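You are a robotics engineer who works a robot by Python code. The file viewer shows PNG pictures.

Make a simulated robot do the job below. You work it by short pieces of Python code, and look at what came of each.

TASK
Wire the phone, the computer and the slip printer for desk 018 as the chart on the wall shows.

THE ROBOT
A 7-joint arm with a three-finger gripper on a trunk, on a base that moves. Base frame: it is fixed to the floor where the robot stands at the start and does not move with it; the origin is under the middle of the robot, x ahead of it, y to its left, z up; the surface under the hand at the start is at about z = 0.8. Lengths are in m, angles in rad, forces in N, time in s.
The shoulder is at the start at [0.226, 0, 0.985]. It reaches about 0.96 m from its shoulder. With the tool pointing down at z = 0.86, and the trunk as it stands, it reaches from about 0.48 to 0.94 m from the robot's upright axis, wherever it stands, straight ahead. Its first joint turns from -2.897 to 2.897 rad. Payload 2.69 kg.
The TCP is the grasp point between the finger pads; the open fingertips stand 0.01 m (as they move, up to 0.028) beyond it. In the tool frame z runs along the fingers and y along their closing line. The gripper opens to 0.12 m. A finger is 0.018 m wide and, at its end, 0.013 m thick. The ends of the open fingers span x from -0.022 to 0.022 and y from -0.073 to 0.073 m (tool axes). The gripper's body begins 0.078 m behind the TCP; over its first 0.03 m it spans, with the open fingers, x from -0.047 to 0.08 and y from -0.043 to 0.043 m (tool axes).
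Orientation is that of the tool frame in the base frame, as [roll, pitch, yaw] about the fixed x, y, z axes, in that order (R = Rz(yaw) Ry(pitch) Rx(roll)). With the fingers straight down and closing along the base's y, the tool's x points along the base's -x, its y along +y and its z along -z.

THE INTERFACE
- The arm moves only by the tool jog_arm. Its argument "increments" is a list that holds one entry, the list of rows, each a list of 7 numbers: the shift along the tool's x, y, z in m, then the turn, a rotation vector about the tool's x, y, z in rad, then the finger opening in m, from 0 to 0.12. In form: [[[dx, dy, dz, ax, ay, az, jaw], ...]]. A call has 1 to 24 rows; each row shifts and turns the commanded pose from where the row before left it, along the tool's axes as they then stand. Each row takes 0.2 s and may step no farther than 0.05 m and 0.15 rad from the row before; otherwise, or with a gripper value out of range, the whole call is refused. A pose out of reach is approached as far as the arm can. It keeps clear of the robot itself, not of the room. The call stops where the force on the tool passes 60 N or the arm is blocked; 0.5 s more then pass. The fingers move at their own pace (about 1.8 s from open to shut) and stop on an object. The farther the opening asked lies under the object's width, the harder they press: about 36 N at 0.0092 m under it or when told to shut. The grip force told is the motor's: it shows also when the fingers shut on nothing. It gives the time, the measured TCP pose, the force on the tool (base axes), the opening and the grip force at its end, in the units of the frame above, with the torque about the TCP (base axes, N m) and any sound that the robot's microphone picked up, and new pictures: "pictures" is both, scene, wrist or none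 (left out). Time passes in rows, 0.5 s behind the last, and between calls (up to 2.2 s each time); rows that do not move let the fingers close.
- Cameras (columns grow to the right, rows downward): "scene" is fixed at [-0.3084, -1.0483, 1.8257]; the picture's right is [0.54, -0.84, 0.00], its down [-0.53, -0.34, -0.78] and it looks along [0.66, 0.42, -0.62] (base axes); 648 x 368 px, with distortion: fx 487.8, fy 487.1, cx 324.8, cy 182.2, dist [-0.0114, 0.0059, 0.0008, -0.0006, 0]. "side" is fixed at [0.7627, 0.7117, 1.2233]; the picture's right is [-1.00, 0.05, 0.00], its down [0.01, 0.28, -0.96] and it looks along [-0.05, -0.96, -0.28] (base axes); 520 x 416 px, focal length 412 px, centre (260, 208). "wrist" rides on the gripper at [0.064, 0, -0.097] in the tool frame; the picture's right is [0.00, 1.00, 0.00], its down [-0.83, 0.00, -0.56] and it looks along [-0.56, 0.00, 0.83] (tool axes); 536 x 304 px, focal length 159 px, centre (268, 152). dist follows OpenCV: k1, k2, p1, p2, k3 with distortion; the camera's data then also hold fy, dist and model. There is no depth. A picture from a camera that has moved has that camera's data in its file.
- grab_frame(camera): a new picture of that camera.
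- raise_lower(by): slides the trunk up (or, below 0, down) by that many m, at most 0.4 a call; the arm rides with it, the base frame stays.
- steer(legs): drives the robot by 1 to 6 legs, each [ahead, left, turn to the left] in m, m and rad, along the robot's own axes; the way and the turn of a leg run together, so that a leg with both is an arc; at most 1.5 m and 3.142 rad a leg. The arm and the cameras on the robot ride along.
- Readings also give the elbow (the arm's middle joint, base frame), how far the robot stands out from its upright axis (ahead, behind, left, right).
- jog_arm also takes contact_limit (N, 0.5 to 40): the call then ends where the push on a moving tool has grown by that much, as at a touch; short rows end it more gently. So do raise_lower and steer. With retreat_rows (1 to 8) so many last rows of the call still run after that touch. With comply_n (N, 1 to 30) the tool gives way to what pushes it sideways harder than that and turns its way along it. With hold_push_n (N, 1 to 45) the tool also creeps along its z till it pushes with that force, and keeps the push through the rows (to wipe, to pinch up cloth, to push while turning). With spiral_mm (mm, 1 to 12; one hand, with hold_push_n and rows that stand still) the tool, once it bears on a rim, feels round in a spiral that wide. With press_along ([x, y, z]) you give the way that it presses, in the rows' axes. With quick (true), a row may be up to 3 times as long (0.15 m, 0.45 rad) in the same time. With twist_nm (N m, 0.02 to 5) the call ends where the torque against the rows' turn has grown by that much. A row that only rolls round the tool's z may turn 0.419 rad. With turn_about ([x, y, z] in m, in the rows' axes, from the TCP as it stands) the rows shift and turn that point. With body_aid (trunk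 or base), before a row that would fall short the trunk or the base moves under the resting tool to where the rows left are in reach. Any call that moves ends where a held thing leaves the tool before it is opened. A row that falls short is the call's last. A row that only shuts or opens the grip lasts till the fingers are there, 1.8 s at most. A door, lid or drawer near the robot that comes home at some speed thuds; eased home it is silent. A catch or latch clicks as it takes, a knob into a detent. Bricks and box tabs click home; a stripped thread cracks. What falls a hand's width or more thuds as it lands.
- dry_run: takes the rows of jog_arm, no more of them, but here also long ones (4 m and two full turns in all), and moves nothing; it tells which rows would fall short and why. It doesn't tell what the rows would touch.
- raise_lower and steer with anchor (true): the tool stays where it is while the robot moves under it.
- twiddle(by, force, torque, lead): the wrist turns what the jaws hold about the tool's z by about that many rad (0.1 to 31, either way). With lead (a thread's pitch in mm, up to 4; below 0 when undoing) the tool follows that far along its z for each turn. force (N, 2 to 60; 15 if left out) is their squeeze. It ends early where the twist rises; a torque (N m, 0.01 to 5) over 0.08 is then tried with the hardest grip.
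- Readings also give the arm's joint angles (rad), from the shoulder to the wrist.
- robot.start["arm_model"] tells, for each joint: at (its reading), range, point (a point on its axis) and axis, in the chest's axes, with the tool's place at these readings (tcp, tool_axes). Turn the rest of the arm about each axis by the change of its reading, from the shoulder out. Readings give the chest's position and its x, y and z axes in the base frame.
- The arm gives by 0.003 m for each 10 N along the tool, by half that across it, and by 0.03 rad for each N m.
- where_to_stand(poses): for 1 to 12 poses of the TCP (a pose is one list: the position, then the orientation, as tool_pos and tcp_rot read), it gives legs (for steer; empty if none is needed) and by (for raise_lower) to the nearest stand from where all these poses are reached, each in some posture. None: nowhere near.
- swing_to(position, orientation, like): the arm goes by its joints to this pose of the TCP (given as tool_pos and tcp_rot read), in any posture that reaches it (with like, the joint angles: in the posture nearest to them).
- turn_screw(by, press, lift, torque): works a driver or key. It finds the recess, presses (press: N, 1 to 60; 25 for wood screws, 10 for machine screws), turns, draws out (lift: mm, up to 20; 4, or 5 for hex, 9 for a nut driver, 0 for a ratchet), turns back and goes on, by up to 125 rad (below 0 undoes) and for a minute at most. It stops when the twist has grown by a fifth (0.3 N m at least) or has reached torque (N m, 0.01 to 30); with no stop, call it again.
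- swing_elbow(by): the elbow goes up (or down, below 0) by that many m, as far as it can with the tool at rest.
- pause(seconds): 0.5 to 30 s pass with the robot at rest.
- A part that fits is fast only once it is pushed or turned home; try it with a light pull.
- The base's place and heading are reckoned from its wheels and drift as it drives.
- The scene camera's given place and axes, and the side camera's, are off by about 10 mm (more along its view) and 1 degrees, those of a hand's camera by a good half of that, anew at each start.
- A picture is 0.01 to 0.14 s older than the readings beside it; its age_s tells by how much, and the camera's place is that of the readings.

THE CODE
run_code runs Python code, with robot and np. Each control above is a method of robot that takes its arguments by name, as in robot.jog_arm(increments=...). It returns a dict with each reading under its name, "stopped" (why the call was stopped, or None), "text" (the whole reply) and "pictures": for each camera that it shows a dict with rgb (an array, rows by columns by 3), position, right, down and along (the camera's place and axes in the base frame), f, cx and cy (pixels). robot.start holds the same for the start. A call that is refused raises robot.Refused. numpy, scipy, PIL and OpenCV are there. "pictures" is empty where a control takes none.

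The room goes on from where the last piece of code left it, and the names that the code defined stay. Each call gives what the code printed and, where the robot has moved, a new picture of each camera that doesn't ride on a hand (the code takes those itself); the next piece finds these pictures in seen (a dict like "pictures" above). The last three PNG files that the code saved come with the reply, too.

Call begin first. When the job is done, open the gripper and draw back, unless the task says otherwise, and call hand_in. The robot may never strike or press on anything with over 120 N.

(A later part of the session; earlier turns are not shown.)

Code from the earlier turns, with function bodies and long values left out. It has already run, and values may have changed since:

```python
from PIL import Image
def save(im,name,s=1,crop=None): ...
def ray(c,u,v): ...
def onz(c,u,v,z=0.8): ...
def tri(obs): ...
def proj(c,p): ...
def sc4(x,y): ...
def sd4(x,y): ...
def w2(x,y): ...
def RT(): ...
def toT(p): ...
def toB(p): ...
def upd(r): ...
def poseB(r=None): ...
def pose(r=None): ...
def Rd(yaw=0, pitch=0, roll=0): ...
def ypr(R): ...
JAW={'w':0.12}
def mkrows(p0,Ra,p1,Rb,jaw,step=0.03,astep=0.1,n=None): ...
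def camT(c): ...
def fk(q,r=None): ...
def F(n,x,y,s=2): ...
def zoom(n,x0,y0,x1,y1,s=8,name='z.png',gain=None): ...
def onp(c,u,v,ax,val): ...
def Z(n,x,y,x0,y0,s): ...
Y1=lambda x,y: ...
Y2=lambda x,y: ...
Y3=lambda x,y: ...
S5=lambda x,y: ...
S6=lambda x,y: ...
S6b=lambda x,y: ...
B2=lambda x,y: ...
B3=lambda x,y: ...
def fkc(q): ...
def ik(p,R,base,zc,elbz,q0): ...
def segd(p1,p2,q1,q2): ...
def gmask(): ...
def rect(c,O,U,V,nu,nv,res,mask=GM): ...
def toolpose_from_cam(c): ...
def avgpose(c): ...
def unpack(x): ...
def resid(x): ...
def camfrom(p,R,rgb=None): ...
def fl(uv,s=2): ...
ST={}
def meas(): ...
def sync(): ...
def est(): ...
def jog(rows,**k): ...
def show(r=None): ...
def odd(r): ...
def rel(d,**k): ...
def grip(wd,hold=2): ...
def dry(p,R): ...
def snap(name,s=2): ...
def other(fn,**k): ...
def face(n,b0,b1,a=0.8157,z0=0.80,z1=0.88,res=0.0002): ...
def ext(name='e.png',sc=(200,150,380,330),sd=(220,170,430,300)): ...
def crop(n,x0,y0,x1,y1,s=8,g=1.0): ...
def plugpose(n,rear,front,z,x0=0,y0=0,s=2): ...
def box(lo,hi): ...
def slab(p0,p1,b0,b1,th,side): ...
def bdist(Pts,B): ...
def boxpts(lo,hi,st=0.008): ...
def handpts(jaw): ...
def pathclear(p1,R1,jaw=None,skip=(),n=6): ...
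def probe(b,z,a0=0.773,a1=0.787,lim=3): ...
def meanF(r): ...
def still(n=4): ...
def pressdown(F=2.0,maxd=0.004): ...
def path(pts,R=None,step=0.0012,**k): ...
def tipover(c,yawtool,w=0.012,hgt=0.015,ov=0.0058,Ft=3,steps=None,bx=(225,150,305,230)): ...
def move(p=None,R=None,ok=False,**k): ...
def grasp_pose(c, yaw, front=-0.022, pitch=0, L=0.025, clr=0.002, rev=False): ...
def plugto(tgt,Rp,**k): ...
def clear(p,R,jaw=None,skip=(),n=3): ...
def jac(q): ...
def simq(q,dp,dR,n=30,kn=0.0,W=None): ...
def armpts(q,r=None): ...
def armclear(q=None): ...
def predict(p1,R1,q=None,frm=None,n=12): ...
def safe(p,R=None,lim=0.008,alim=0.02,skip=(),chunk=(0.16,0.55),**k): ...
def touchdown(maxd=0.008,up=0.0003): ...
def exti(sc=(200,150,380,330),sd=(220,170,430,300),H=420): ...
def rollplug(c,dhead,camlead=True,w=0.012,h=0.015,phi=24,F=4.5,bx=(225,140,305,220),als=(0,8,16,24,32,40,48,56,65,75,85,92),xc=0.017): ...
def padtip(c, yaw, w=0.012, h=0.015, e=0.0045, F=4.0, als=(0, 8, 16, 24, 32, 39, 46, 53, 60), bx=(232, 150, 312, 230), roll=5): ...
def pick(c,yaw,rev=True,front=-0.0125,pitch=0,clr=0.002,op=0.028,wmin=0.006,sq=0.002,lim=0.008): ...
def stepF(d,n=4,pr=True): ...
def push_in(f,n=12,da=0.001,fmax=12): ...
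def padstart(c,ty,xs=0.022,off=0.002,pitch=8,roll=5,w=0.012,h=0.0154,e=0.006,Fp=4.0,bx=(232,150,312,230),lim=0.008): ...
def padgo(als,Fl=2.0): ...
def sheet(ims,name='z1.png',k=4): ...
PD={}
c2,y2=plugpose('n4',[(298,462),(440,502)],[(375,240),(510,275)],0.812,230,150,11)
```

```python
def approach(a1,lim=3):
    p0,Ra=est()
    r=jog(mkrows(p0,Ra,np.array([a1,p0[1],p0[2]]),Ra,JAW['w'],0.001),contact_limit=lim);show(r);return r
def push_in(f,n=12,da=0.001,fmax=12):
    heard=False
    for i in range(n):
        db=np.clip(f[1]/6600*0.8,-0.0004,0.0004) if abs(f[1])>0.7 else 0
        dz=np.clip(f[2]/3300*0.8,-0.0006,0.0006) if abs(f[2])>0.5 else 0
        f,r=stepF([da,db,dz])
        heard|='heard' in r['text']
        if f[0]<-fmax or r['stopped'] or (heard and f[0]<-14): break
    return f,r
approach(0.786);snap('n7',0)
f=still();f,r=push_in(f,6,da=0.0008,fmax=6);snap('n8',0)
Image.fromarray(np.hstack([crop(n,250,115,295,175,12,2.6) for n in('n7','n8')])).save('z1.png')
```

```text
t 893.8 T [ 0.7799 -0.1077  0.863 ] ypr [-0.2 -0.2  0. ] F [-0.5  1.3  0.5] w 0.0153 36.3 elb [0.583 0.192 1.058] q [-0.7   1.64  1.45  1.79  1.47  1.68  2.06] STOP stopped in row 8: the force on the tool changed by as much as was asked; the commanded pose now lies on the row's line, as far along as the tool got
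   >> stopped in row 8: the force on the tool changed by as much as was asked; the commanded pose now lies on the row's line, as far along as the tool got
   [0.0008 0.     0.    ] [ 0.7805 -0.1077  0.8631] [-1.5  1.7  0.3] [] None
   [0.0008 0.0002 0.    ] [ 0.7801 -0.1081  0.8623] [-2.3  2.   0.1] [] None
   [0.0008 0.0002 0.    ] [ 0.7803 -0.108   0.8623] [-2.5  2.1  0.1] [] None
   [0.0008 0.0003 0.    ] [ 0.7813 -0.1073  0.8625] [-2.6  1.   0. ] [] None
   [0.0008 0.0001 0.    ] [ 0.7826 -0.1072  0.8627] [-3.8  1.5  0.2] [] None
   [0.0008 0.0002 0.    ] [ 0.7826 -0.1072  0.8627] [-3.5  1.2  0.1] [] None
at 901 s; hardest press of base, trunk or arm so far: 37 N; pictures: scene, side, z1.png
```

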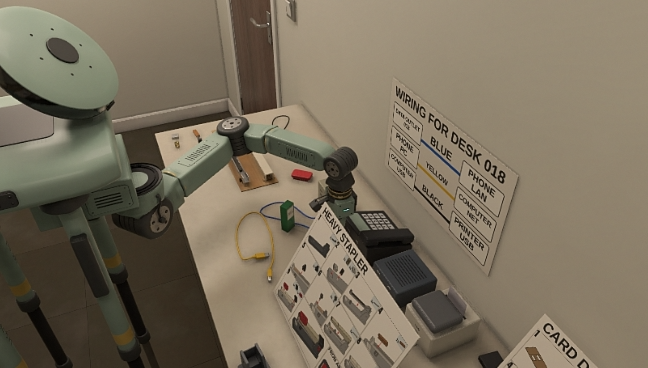

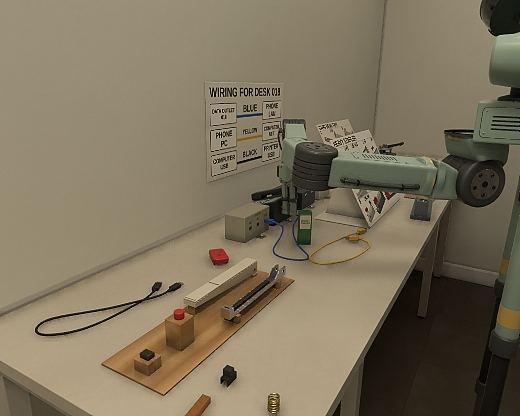

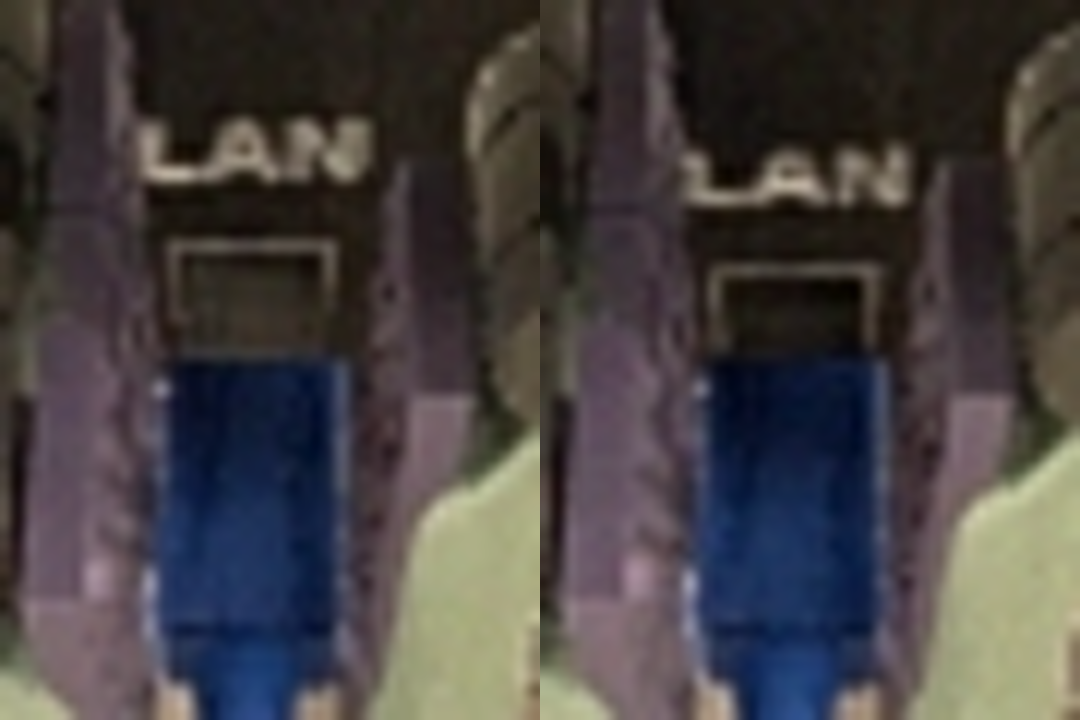

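```python
f,r=push_in(f,18,da=0.001,fmax=19);snap('n9',0)
Image.fromarray(np.hstack([crop(n,250,115,295,175,12,2.6) for n in('n8','n9')])).save('z1.png')
```

```text
[0.001  0.0002 0.    ] [ 0.7847 -0.1077  0.8623] [-3.2  1.2 -0.1] [] None
   [0.001  0.0001 0.    ] [ 0.7855 -0.1079  0.8622] [-4.1  1.1  0.2] [] None
   [0.001  0.0001 0.    ] [ 0.786  -0.1078  0.8623] [-5.7  1.3  0.1] [] None
   [0.001  0.0002 0.    ] [ 0.7856 -0.1074  0.8628] [-6.   1.7 -0.3] [] None
   [0.001  0.0002 0.    ] [ 0.7882 -0.1071  0.8621] [-8.3  1.2  0.3] [] None
   [0.001  0.0002 0.    ] [ 0.7886 -0.1071  0.8621] [-9.6  1.4 -0. ] [] None
   [0.001  0.0002 0.    ] [ 0.7876 -0.1079  0.8623] [-11.3   2.    0.1] [] None
   [0.001  0.0002 0.    ] [ 0.7894 -0.1075  0.8615] [-9.8  0.5  1.6] [] None
   [0.001  0.     0.0004] [ 0.7904 -0.1068  0.8624] [-8.9 -0.8  0.1] [] None
   [ 0.001  -0.0001  0.    ] [ 0.7922 -0.1068  0.8631] [-9.1  0.2 -0.4] ['heard: snap'] None
   [0.001 0.    0.   ] [ 0.7922 -0.1065  0.8626] [-13.3   0.5   0.2] [] None
   [0.001 0.    0.   ] [ 0.7922 -0.1065  0.8625] [-14.3   0.5   1.8] [] None
at 915 s; hardest press of base, trunk or arm so far: 37 N; pictures: scene, side, z1.png
```

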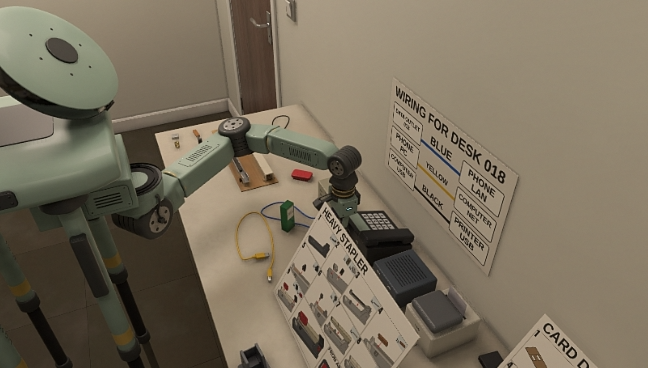

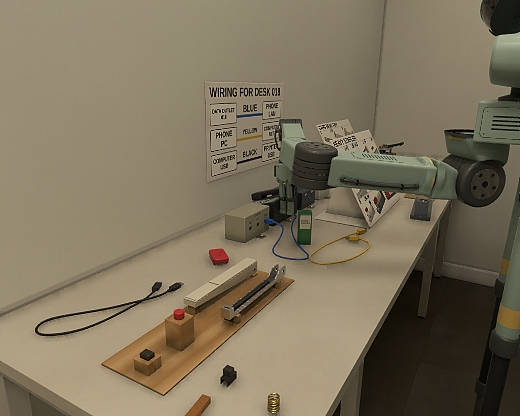

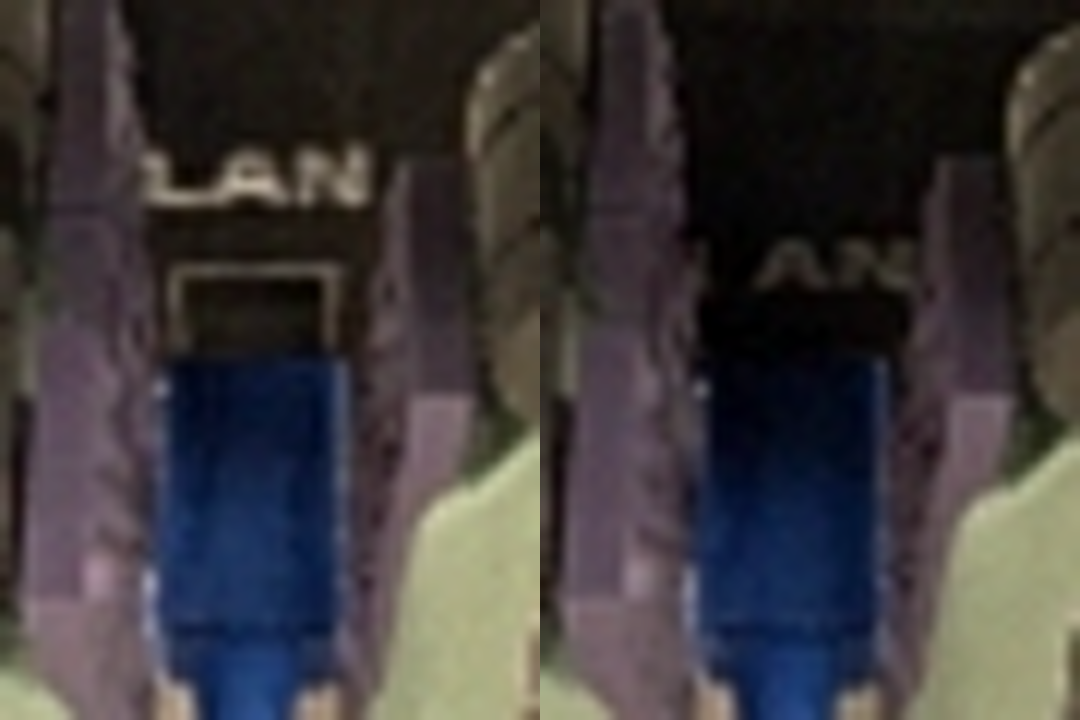

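```python
def pulltest(f,Fp=3.5):
    a0=ST['pm'][0]
    for i in range(14):
        f,r=stepF([-0.0015 if f[0]<-6 else -0.0007,0,0],pr=False)
        if f[0]>Fp or a0-ST['pm'][0]>0.003: break
    print('pull',f.round(1),'moved %.4f'%(ST['pm'][0]-a0))
    ok=f[0]>Fp and a0-ST['pm'][0]<0.003
    f,r=stepF([f[0]/3000+0.0003,0,0]);return ok
def release(w=0.028,up=0.04):
    grip(w,2);rel([-0.004,0,0.0],step=0.004,quiet=True);rel([-0.002,0,up],step=0.01)
assert pulltest(f)
release()
safe([0.74,-0.07,0.93],Rd(0,0),jaw=0.05,hold=2);snap('o0')
safe([0.62,-0.06,0.95],Rd(0,0),jaw=0.06,hold=2);snap('o1')
```

```text
pull [ 4.  -2.8 -0.7] moved -0.0009
   [0.0016 0.     0.    ] [ 0.7916 -0.1067  0.8618] [-1.3 -2.2  0.4] [] None
t 924.5 T [ 0.792  -0.106   0.8629] ypr [ 0.2 -0.1 -0. ] F [-0.4 -0.3  0.8] w 0.0281 0.0 elb [0.584 0.19  1.057] q [-0.69  1.64  1.45  1.75  1.48  1.67  2.09] 
   >> mean force: [-0.42, -0.6, 0.1]
t 926.6 T [ 0.7858 -0.1057  0.9037] ypr [ 0.2 -0.1 -0.1] F [ 0.9  0.  -0.1] w 0.0281 0.1 elb [0.581 0.187 1.076] q [-0.69  1.7   1.39  1.74  1.41  1.72  2.08] 
t 927.7 T [ 0.7409 -0.0681  0.9292] ypr [ 0.2  0.  -0.1] F [-0.3 -0.3  0. ] w 0.05 0.1 elb [0.54  0.23  1.107] q [-0.85  1.76  1.35  1.91  1.31  1.71  2.06] 
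   >> mean force: [-0.52, 0.67, 0.18]
    clr (0.015, 'fing', 'phone') (0.117, 'fore', 'board', 0.0)
t 929.3 T [ 0.6174 -0.0574  0.9507] ypr [0.2 0.2 0.3] F [0.  0.5 1. ] w 0.0598 0.0 elb [0.487 0.273 1.119] q [-1.05  1.78  1.17  2.27  1.15  1.73  1.86] 
   >> mean force: [-0.83, 0.61, 0.32]
    clr (0.028, 'fing', 'green') (0.154, 'fore', 'board', 0.0)
at 929 s; hardest press of base, trunk or arm so far: 37 N; pictures: scene, side, o0.png, o1.png
```

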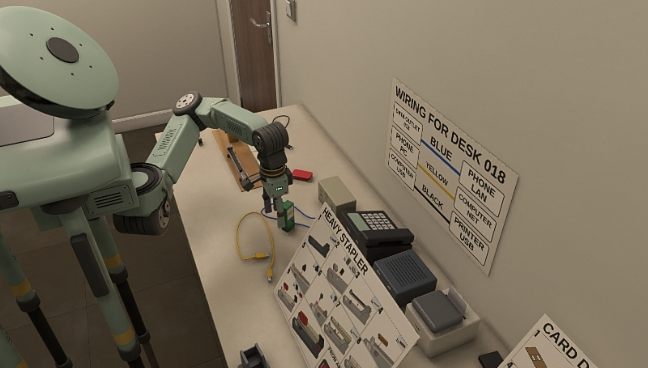

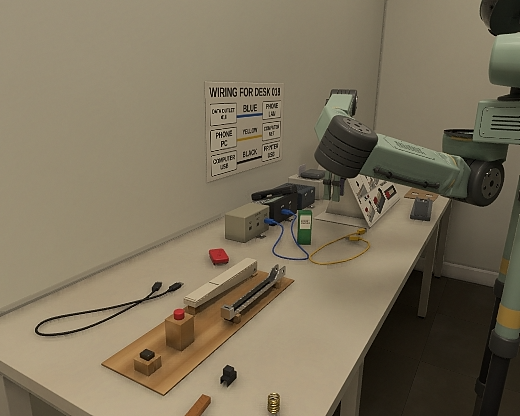

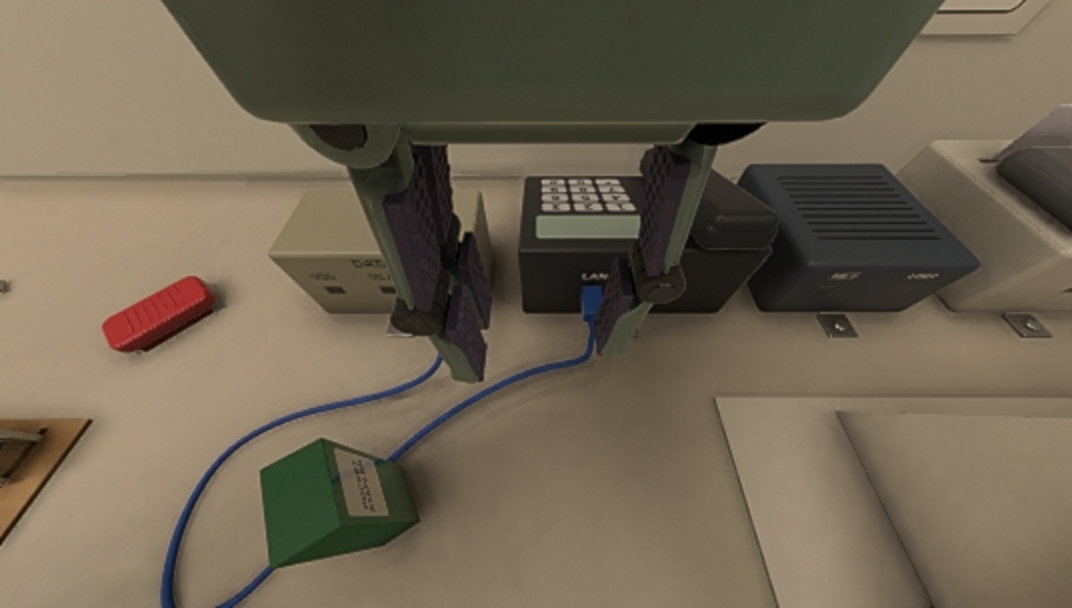

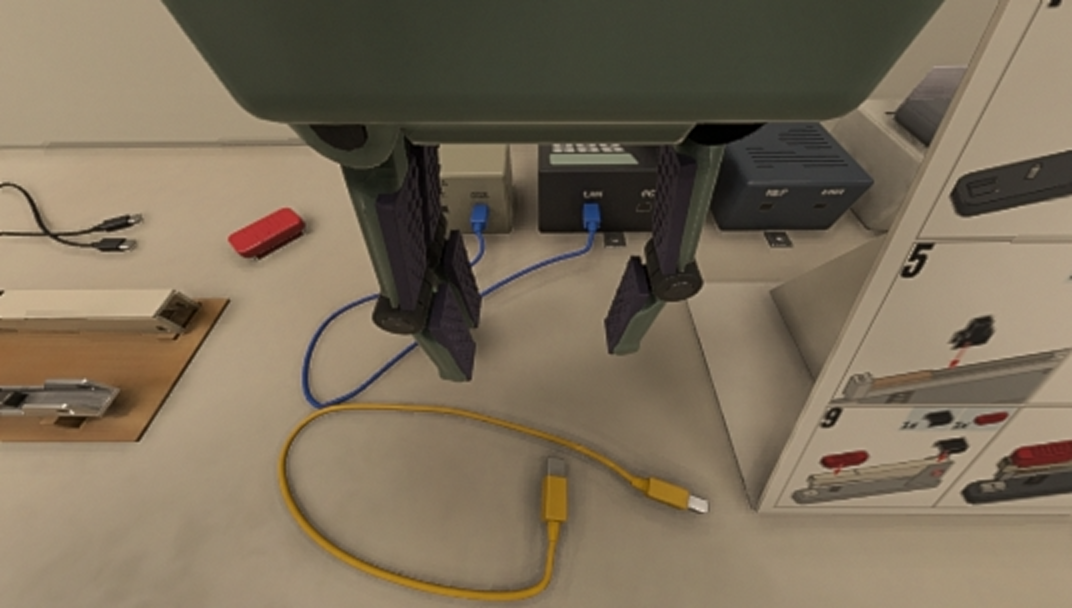

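```python
print('green corner',onz(*F('o0',419,520)),'was (0.668,0.007)')
cA=onz(*F('o1',668,492),0.815);print(cA)
safe([0.575,-0.09,0.95],Rd(35,0),jaw=0.04,quiet=True)
safe([0.565,-0.105,0.87],Rd(70,0),jaw=0.04,hold=3);snap('o2')
Image.fromarray(crop('o2',235,175,305,255,11,1.4)).save('z2.png')
```

```text
green corner [0.6665 0.0057 0.8   ] was (0.668,0.007)
[ 0.5611 -0.1412  0.815 ]
t 933.2 T [ 0.5712 -0.0973  0.9097] ypr [52.5  0.   0.3] F [-0.2  0.3  0. ] w 0.0402 0.1 elb [0.493 0.257 1.152] q [-1.01  1.88  1.28  2.43  1.15  1.52  0.78] 
   >> mean force: [-0.11, -0.22, -0.1]
t 934.7 T [ 0.5656 -0.106   0.8707] ypr [69.6  0.1 -0. ] F [0.2 0.  0.2] w 0.0402 0.0 elb [0.5   0.25  1.158] q [-0.98  1.91  1.41  2.48  1.24  1.4   0.44] 
   >> mean force: [-0.09, -0.13, -0.27]
    clr (0.058, 'body', 'board') (0.12, 'fore', 'board', 0.0)
at 935 s; hardest press of base, trunk or arm so far: 37 N; pictures: scene, side, o2.png, z2.png
```

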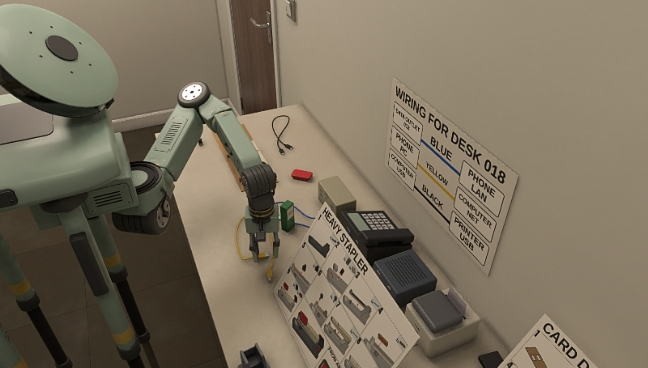

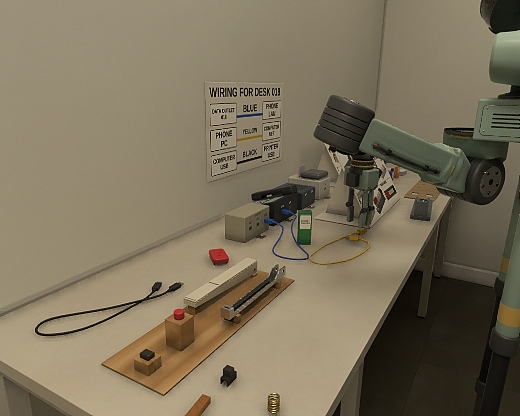

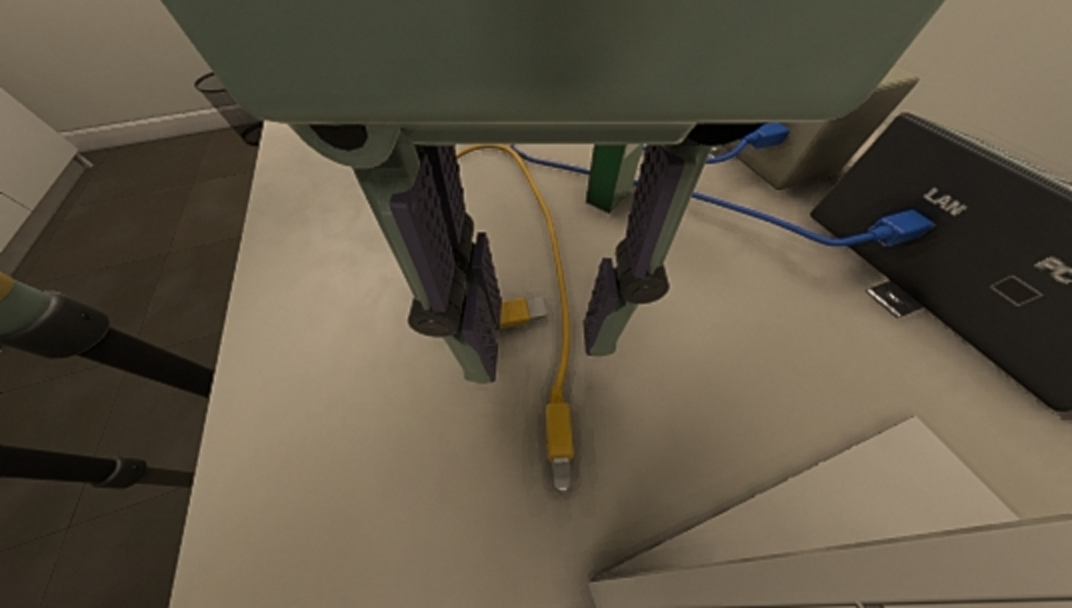

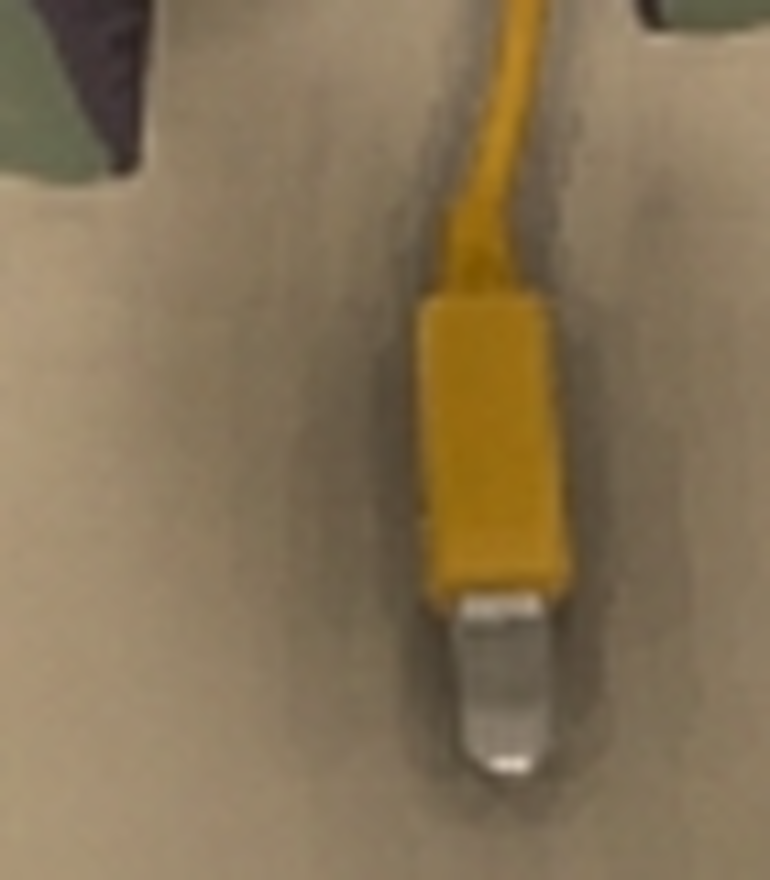

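```python
cA,yA=plugpose('o2',[(428,295),(548,292)],[(438,580),(568,576)],0.8154,235,175,11)
padstart(cA,yA+180)
padgo([8,16,24,32,39,46,53])
sheet(PD['ims'])
```

```text
rear [ 0.5662 -0.1302  0.8154] front [ 0.5583 -0.1529  0.8154] len 0.0241 yaw -109.1 widths 0.0111 0.0111
contact 11 [-0.0009  0.0002 -0.002 ] [1.3589 2.797  6.05  ]
   8 0.4 [ 1.1 -0.4  5.1] [ 0.569  -0.1226  0.8432]
   16 0.2 [ 0.9 -0.3  6.6] [ 0.566  -0.1219  0.8432]
   24 0.6 [-0.4  0.3  5.8] [ 0.5637 -0.1208  0.8442]
   32 0.1 [-0.4 -0.3  3. ] [ 0.5614 -0.1203  0.843 ]
   39 -0.3 [-0.9  0.4  1.9] [ 0.5586 -0.1194  0.8424]
   46 -0.7 [-1.   0.7  2.9] [ 0.5569 -0.1184  0.8408]
   53 -0.8 [-0.3  0.2  1.6] [ 0.5558 -0.1175  0.8411]
at 957 s; hardest press of base, trunk or arm so far: 37 N; pictures: scene, side, z1.png
```

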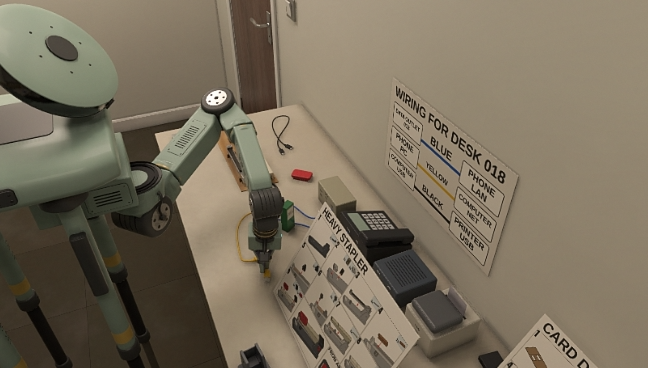

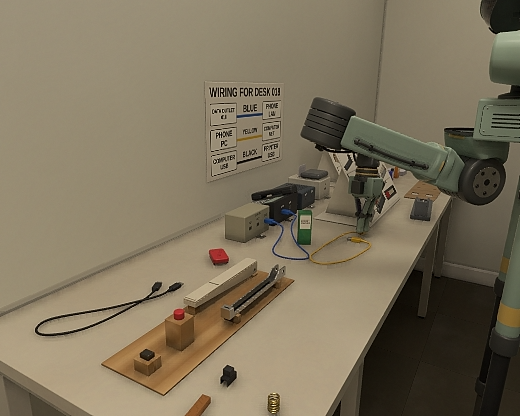

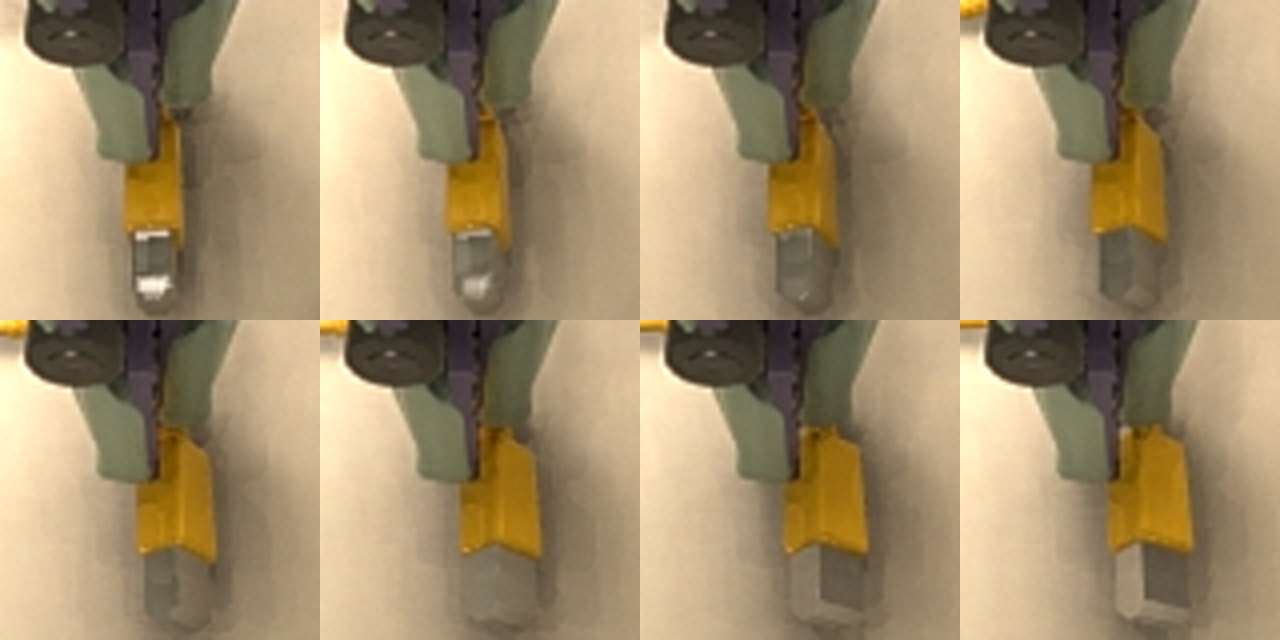

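```python
def paddown(n,du=0.0005,dz=-0.0009):
    for i in range(n):
        p0,Ra=est()
        f=meanF(jog(mkrows(p0,Ra,p0+PD['d']*du+[0,0,dz],Ra,0,n=2)+[[0]*7]*4));print('  ',f.round(1),ST['pm'].round(4));snap('u',0);PD['ims'].append(crop('u',*PD['bx'],4,1.8))
        if f[2]>4.5: break
PD['ims']=[];paddown(4);sheet(PD['ims'])
```

```text
[-0.4  0.4  2.8] [ 0.5558 -0.1175  0.8411]
   [-0.7  1.1  8.2] [ 0.5538 -0.1172  0.8409]
at 960 s; hardest press of base, trunk or arm so far: 37 N; pictures: scene, side, z1.png
```

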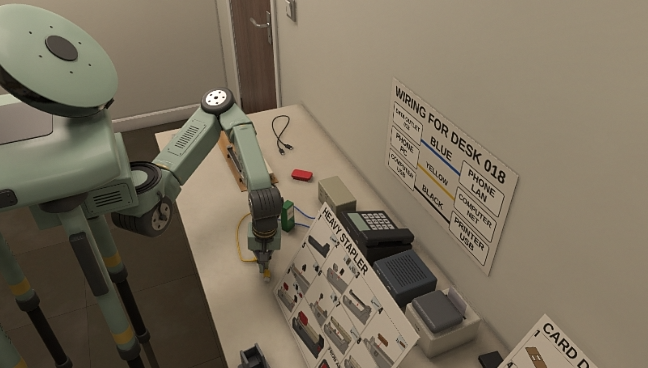

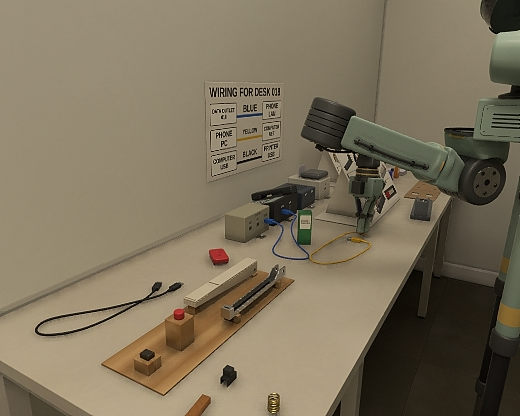

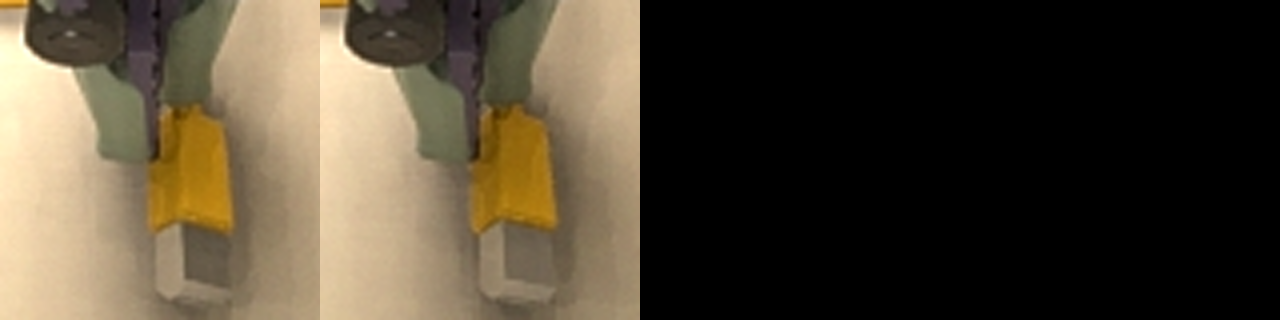

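```python
PD['ims']=[]
for i in range(8):
    p0,Ra=est()
    dz=-0.0003 if (i>0 and f[2]>2.5) else (0 if i==0 else -0.001)
    f=meanF(jog(mkrows(p0,Ra,p0+PD['d']*0.001+[0,0,dz],Ra,0,n=2)+[[0]*7]*4));print('  ',f.round(1),ST['pm'].round(4));snap('u',0);PD['ims'].append(crop('u',*PD['bx'],4,1.8))
    if f[2]<0.5: break
sheet(PD['ims'])
```

```text
[-0.4  1.5  6.6] [ 0.5534 -0.1174  0.8408]
   [-1.4  1.2  5.1] [ 0.553  -0.1178  0.8404]
   [-1.4  1.1  4.2] [ 0.5515 -0.117   0.8392]
   [-0.5  1.   2.3] [ 0.5514 -0.1164  0.8375]
   [-0.   0.1  0.6] [ 0.5505 -0.1162  0.837 ]
   [-0.2  0.4  0.4] [ 0.5498 -0.1154  0.8356]
at 968 s; hardest press of base, trunk or arm so far: 37 N; pictures: scene, side, z1.png
```

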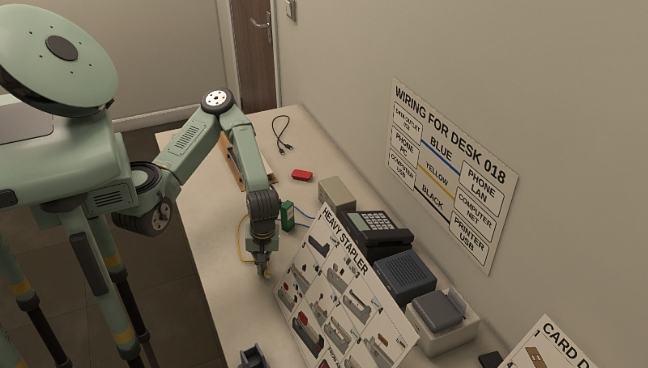

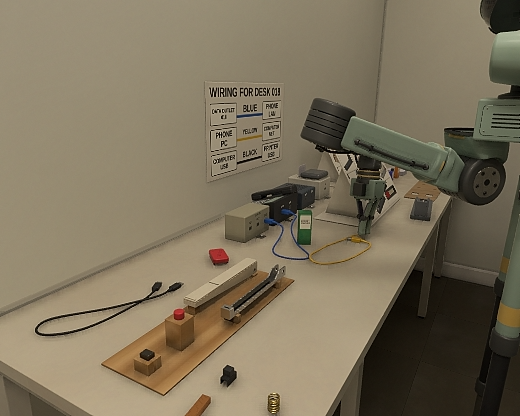

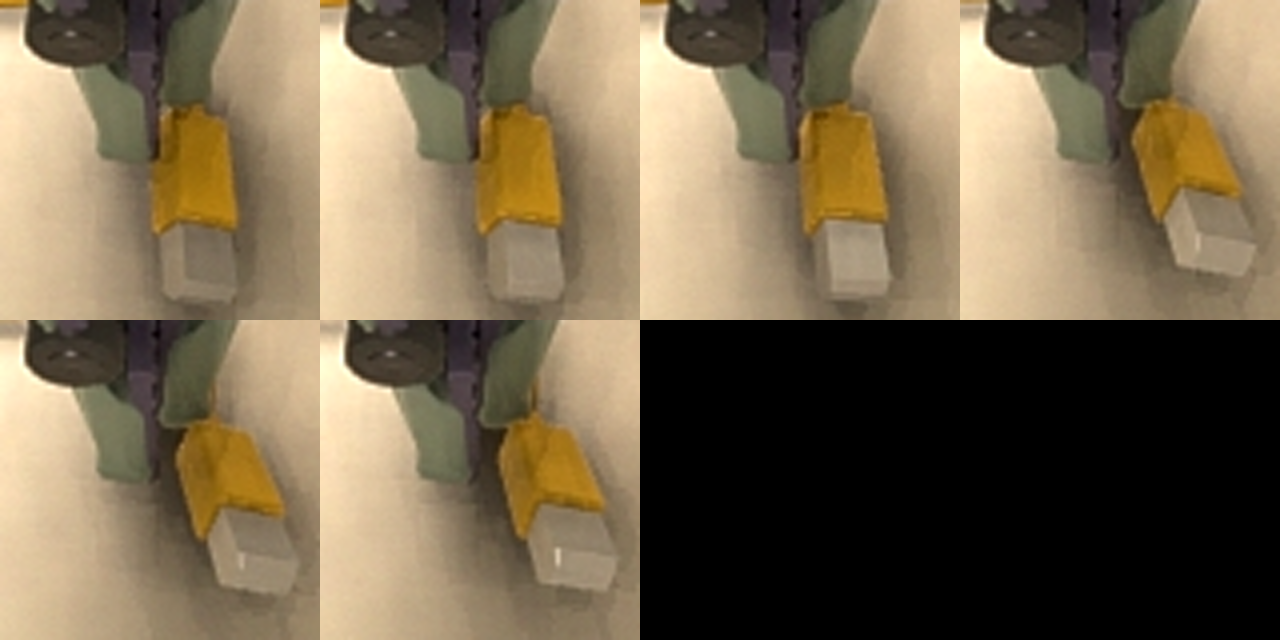

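```python
other(robot.pause,seconds=30)
PD['ims']=[];snap('u',0);PD['ims'].append(crop('u',*PD['bx'],4,1.8))
for i in range(7):
    rel([0,0,0.002],quiet=True,hold=2);snap('u',0);PD['ims'].append(crop('u',*PD['bx'],4,1.8))
sheet(PD['ims'])
```

```text
t 997.5 T [ 0.5498 -0.1154  0.8356] ypr [70.9  8.   4.8] F [-1.2  0.7  0.2] w 0.0 29.4 elb [0.553 0.2   1.152] q [-0.77  1.9   1.56  2.47  1.3   1.48  0.26] 
   >> mean force: [-0.01, 0.21, 0.49]
t 998.2 T [ 0.5493 -0.1161  0.8374] ypr [70.9  8.1  4.8] F [-0.   0.2 -0.4] w 0.0 29.6 elb [0.553 0.198 1.149] q [-0.78  1.91  1.55  2.47  1.29  1.48  0.26] 
   >> mean force: [-0.01, 0.59, 0.25]
t 998.9 T [ 0.5486 -0.1168  0.8405] ypr [70.9  8.1  4.8] F [0.5 0.8 0.6] w 0.0 29.1 elb [0.55  0.197 1.151] q [-0.77  1.91  1.54  2.47  1.29  1.48  0.26] 
   >> mean force: [-0.13, -0.3, 0.24]
t 999.6 T [ 0.5491 -0.1176  0.8421] ypr [70.9  8.   4.8] F [-0.7  0.3 -0.2] w 0.0 29.7 elb [0.551 0.199 1.153] q [-0.78  1.91  1.53  2.47  1.28  1.49  0.26] 
   >> mean force: [0.04, 0.01, 0.03]
t 1000.3 T [ 0.5492 -0.116   0.843 ] ypr [70.9  8.1  4.8] F [-1.5 -0.1 -0.4] w 0.0 29.6 elb [0.552 0.2   1.154] q [-0.78  1.91  1.53  2.47  1.28  1.49  0.27] 
   >> mean force: [-0.25, 0.08, 0.23]
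t 1001.0 T [ 0.549  -0.1164  0.8457] ypr [70.9  8.1  4.9] F [ 0.1  0.2 -0.7] w 0.0 29.4 elb [0.55  0.198 1.155] q [-0.78  1.91  1.52  2.47  1.27  1.49  0.27] 
   >> mean force: [0.0, -0.18, 0.08]
t 1001.7 T [ 0.5505 -0.1143  0.8474] ypr [70.9  8.1  4.8] F [0.1 0.8 0.5] w 0.0 29.2 elb [0.55  0.198 1.155] q [-0.78  1.92  1.52  2.47  1.27  1.49  0.27] 
   >> mean force: [0.1, 0.31, 0.29]
t 1002.4 T [ 0.5492 -0.1161  0.8487] ypr [70.9  8.   4.8] F [ 0.3 -0.4 -0.3] w 0.0 29.8 elb [0.549 0.199 1.153] q [-0.78  1.92  1.51  2.46  1.26  1.5   0.27] 
   >> mean force: [-0.21, -0.05, -0.06]
at 1002 s; hardest press of base, trunk or arm so far: 37 N; pictures: scene, side, z1.png
```

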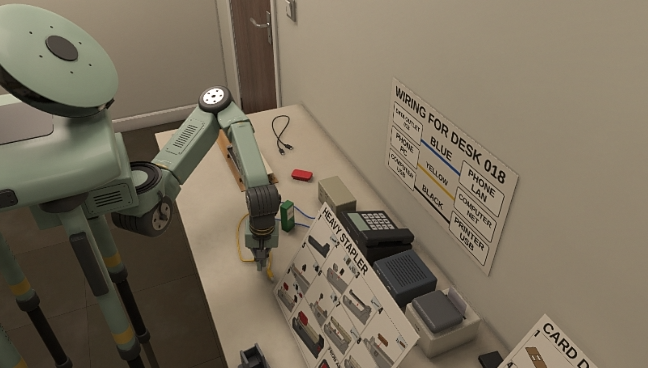

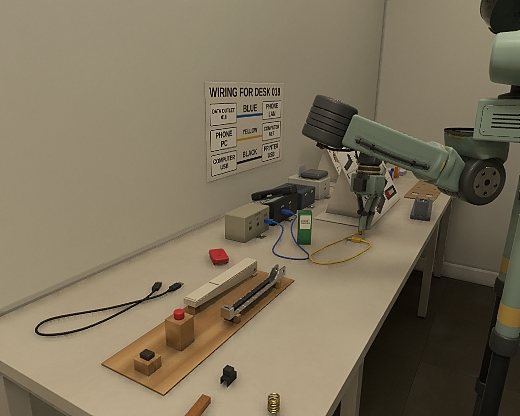

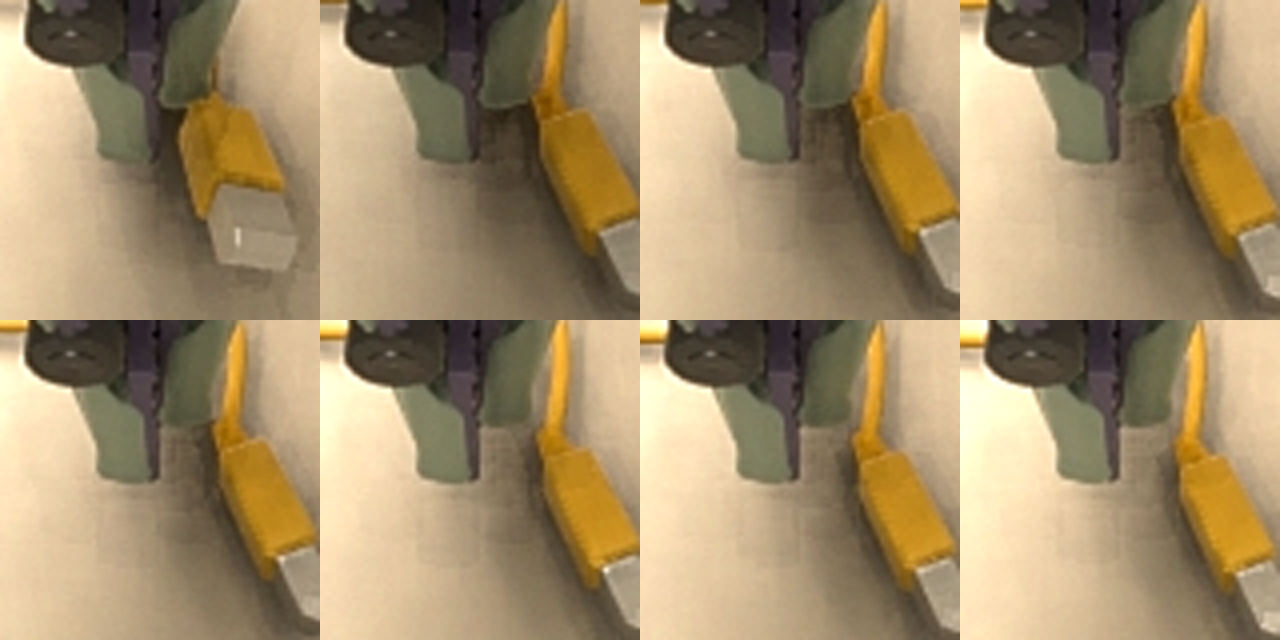

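```python
safe([0.567,-0.105,0.87],Rd(85,0),jaw=0.04,hold=3);snap('o3')
Image.fromarray(crop('o3',235,175,305,255,11,1.4)).save('z2.png')
```

```text
t 1003.9 T [ 0.5659 -0.1047  0.8704] ypr [85.  -0.1  0.3] F [ 0.3 -0.1  0.4] w 0.0402 0.1 elb [0.502 0.251 1.149] q [-0.98  1.88  1.41  2.48  1.25  1.42  0.18] 
   >> mean force: [0.15, -0.13, 0.17]
    clr (0.042, 'body', 'board') (0.118, 'fore', 'board', 0.0)
at 1004 s; hardest press of base, trunk or arm so far: 37 N; pictures: scene, side, o3.png, z2.png
```

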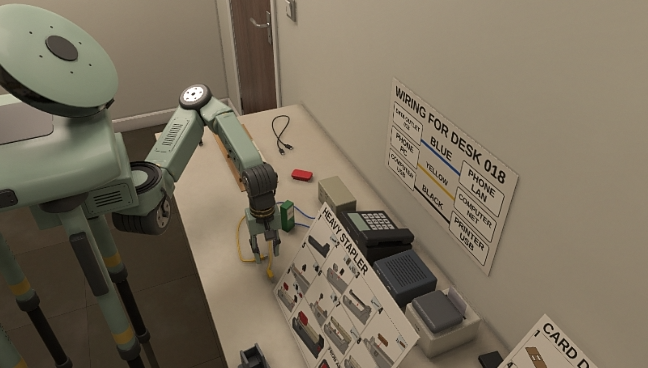

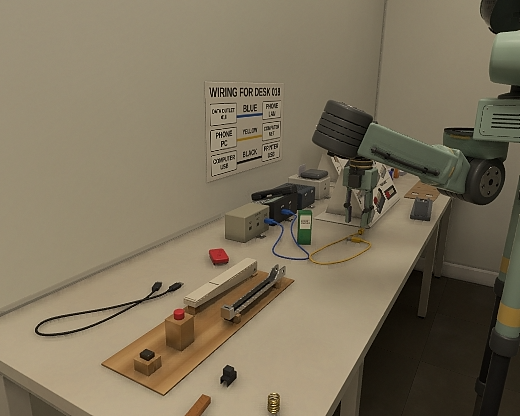

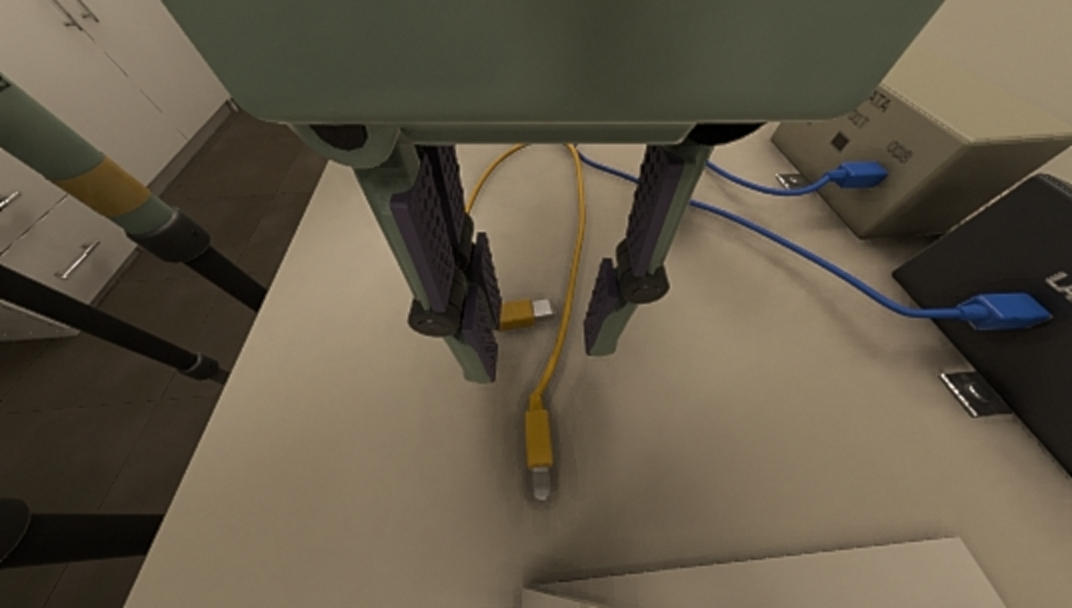

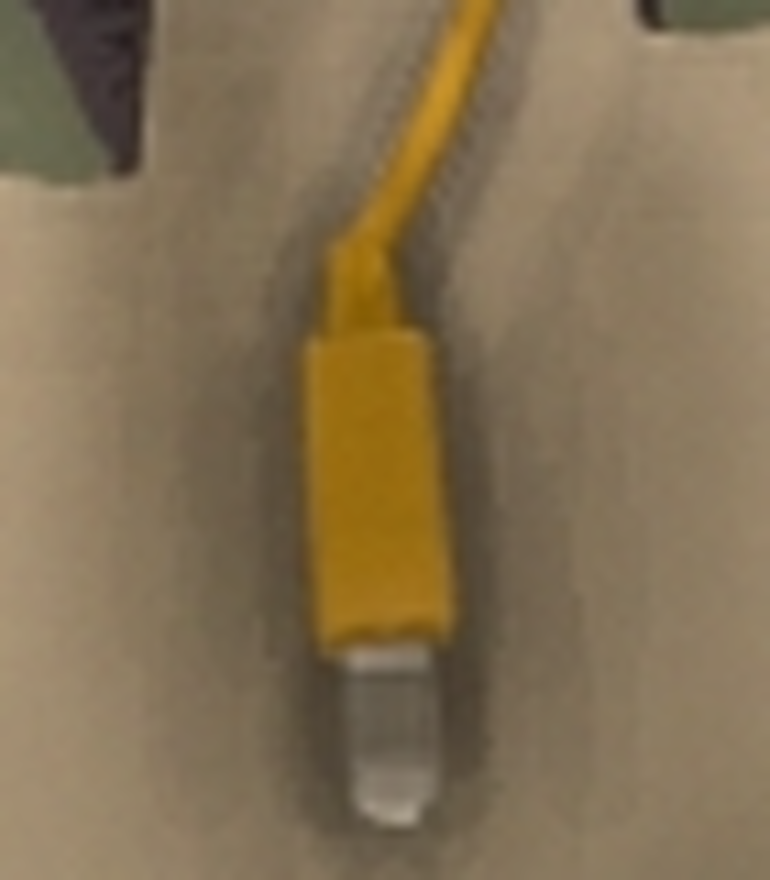

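```python
cA,yA=plugpose('o3',[(312,338),(428,330)],[(322,628),(452,620)],0.8154,235,175,11)
p,R=pick(cA,yA,rev=True,op=0.028,sq=0.004)
```

```text
rear [ 0.562  -0.1312  0.8154] front [ 0.5615 -0.1552  0.8154] len 0.0240 yaw -91.1 widths 0.0107 0.011
t 1006.4 T [ 0.5609 -0.1439  0.8299] ypr [88.8 -0.1  0.3] F [0.8 0.6 0.3] w 0.0211 0.5 elb [0.549 0.212 1.138] q [-0.81  1.87  1.55  2.47  1.36  1.35 -0.03] 
   >> mean force: [0.02, 0.22, 0.17]
t 1007.6 T [ 0.5612 -0.1435  0.8298] ypr [88.8 -0.1  0.3] F [ 0.2 -0.2  0.4] w 0.0121 29.4 elb [0.546 0.211 1.139] q [-0.81  1.87  1.55  2.47  1.36  1.35 -0.03] 
   >> mean force: [0.01, 0.03, -0.12]
at 1008 s; hardest press of base, trunk or arm so far: 37 N; pictures: scene, side, g.png
```

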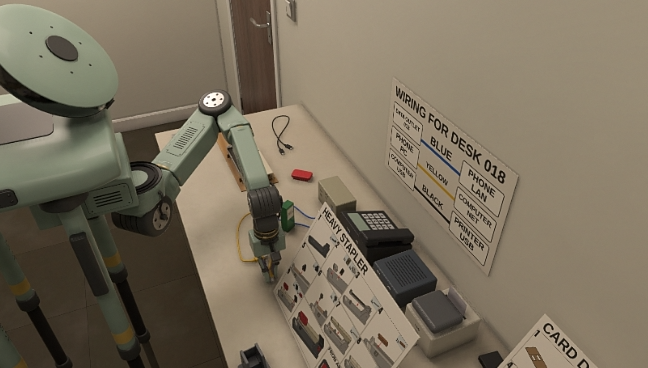

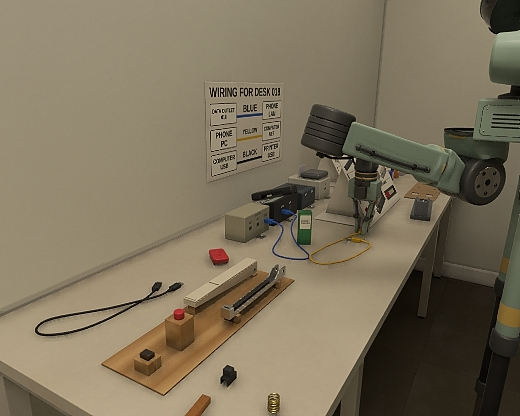

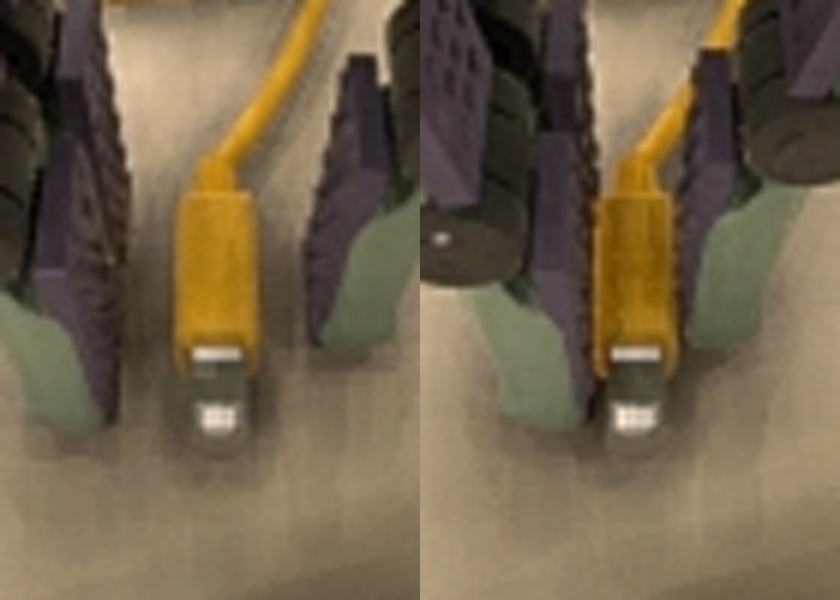

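```python
rel([0,0,0.004],quiet=True)
for q,ty in (((0.59,-0.12),110),((0.635,-0.10),135),((0.68,-0.105),155),((0.715,-0.113),163)):
    safe([*q,0.834],Rd(ty,0),step=0.01,lim=0.012)
move([0.715,-0.113,0.8303],step=0.003,hold=3);snap('o4')
```

```text
Traceback (most recent call last):
  File "code129", line 4, in <module>
    safe([*q,0.834],Rd(ty,0),step=0.01,lim=0.012)
    ~~~~^^^^^^^^^^^^^^^^^^^^^^^^^^^^^^^^^^^^^^^^^
  File "code66", line 20, in safe
    if c[0]<lim: raise Exception('hand clearance %s'%(c,))
                 ^^^^^^^^^^^^^^^^^^^^^^^^^^^^^^^^^^^^^^^^^
Exception: hand clearance (-0.003, 'cam', 'board')
at 1008 s; hardest press of base, trunk or arm so far: 37 N; pictures: scene, side
```

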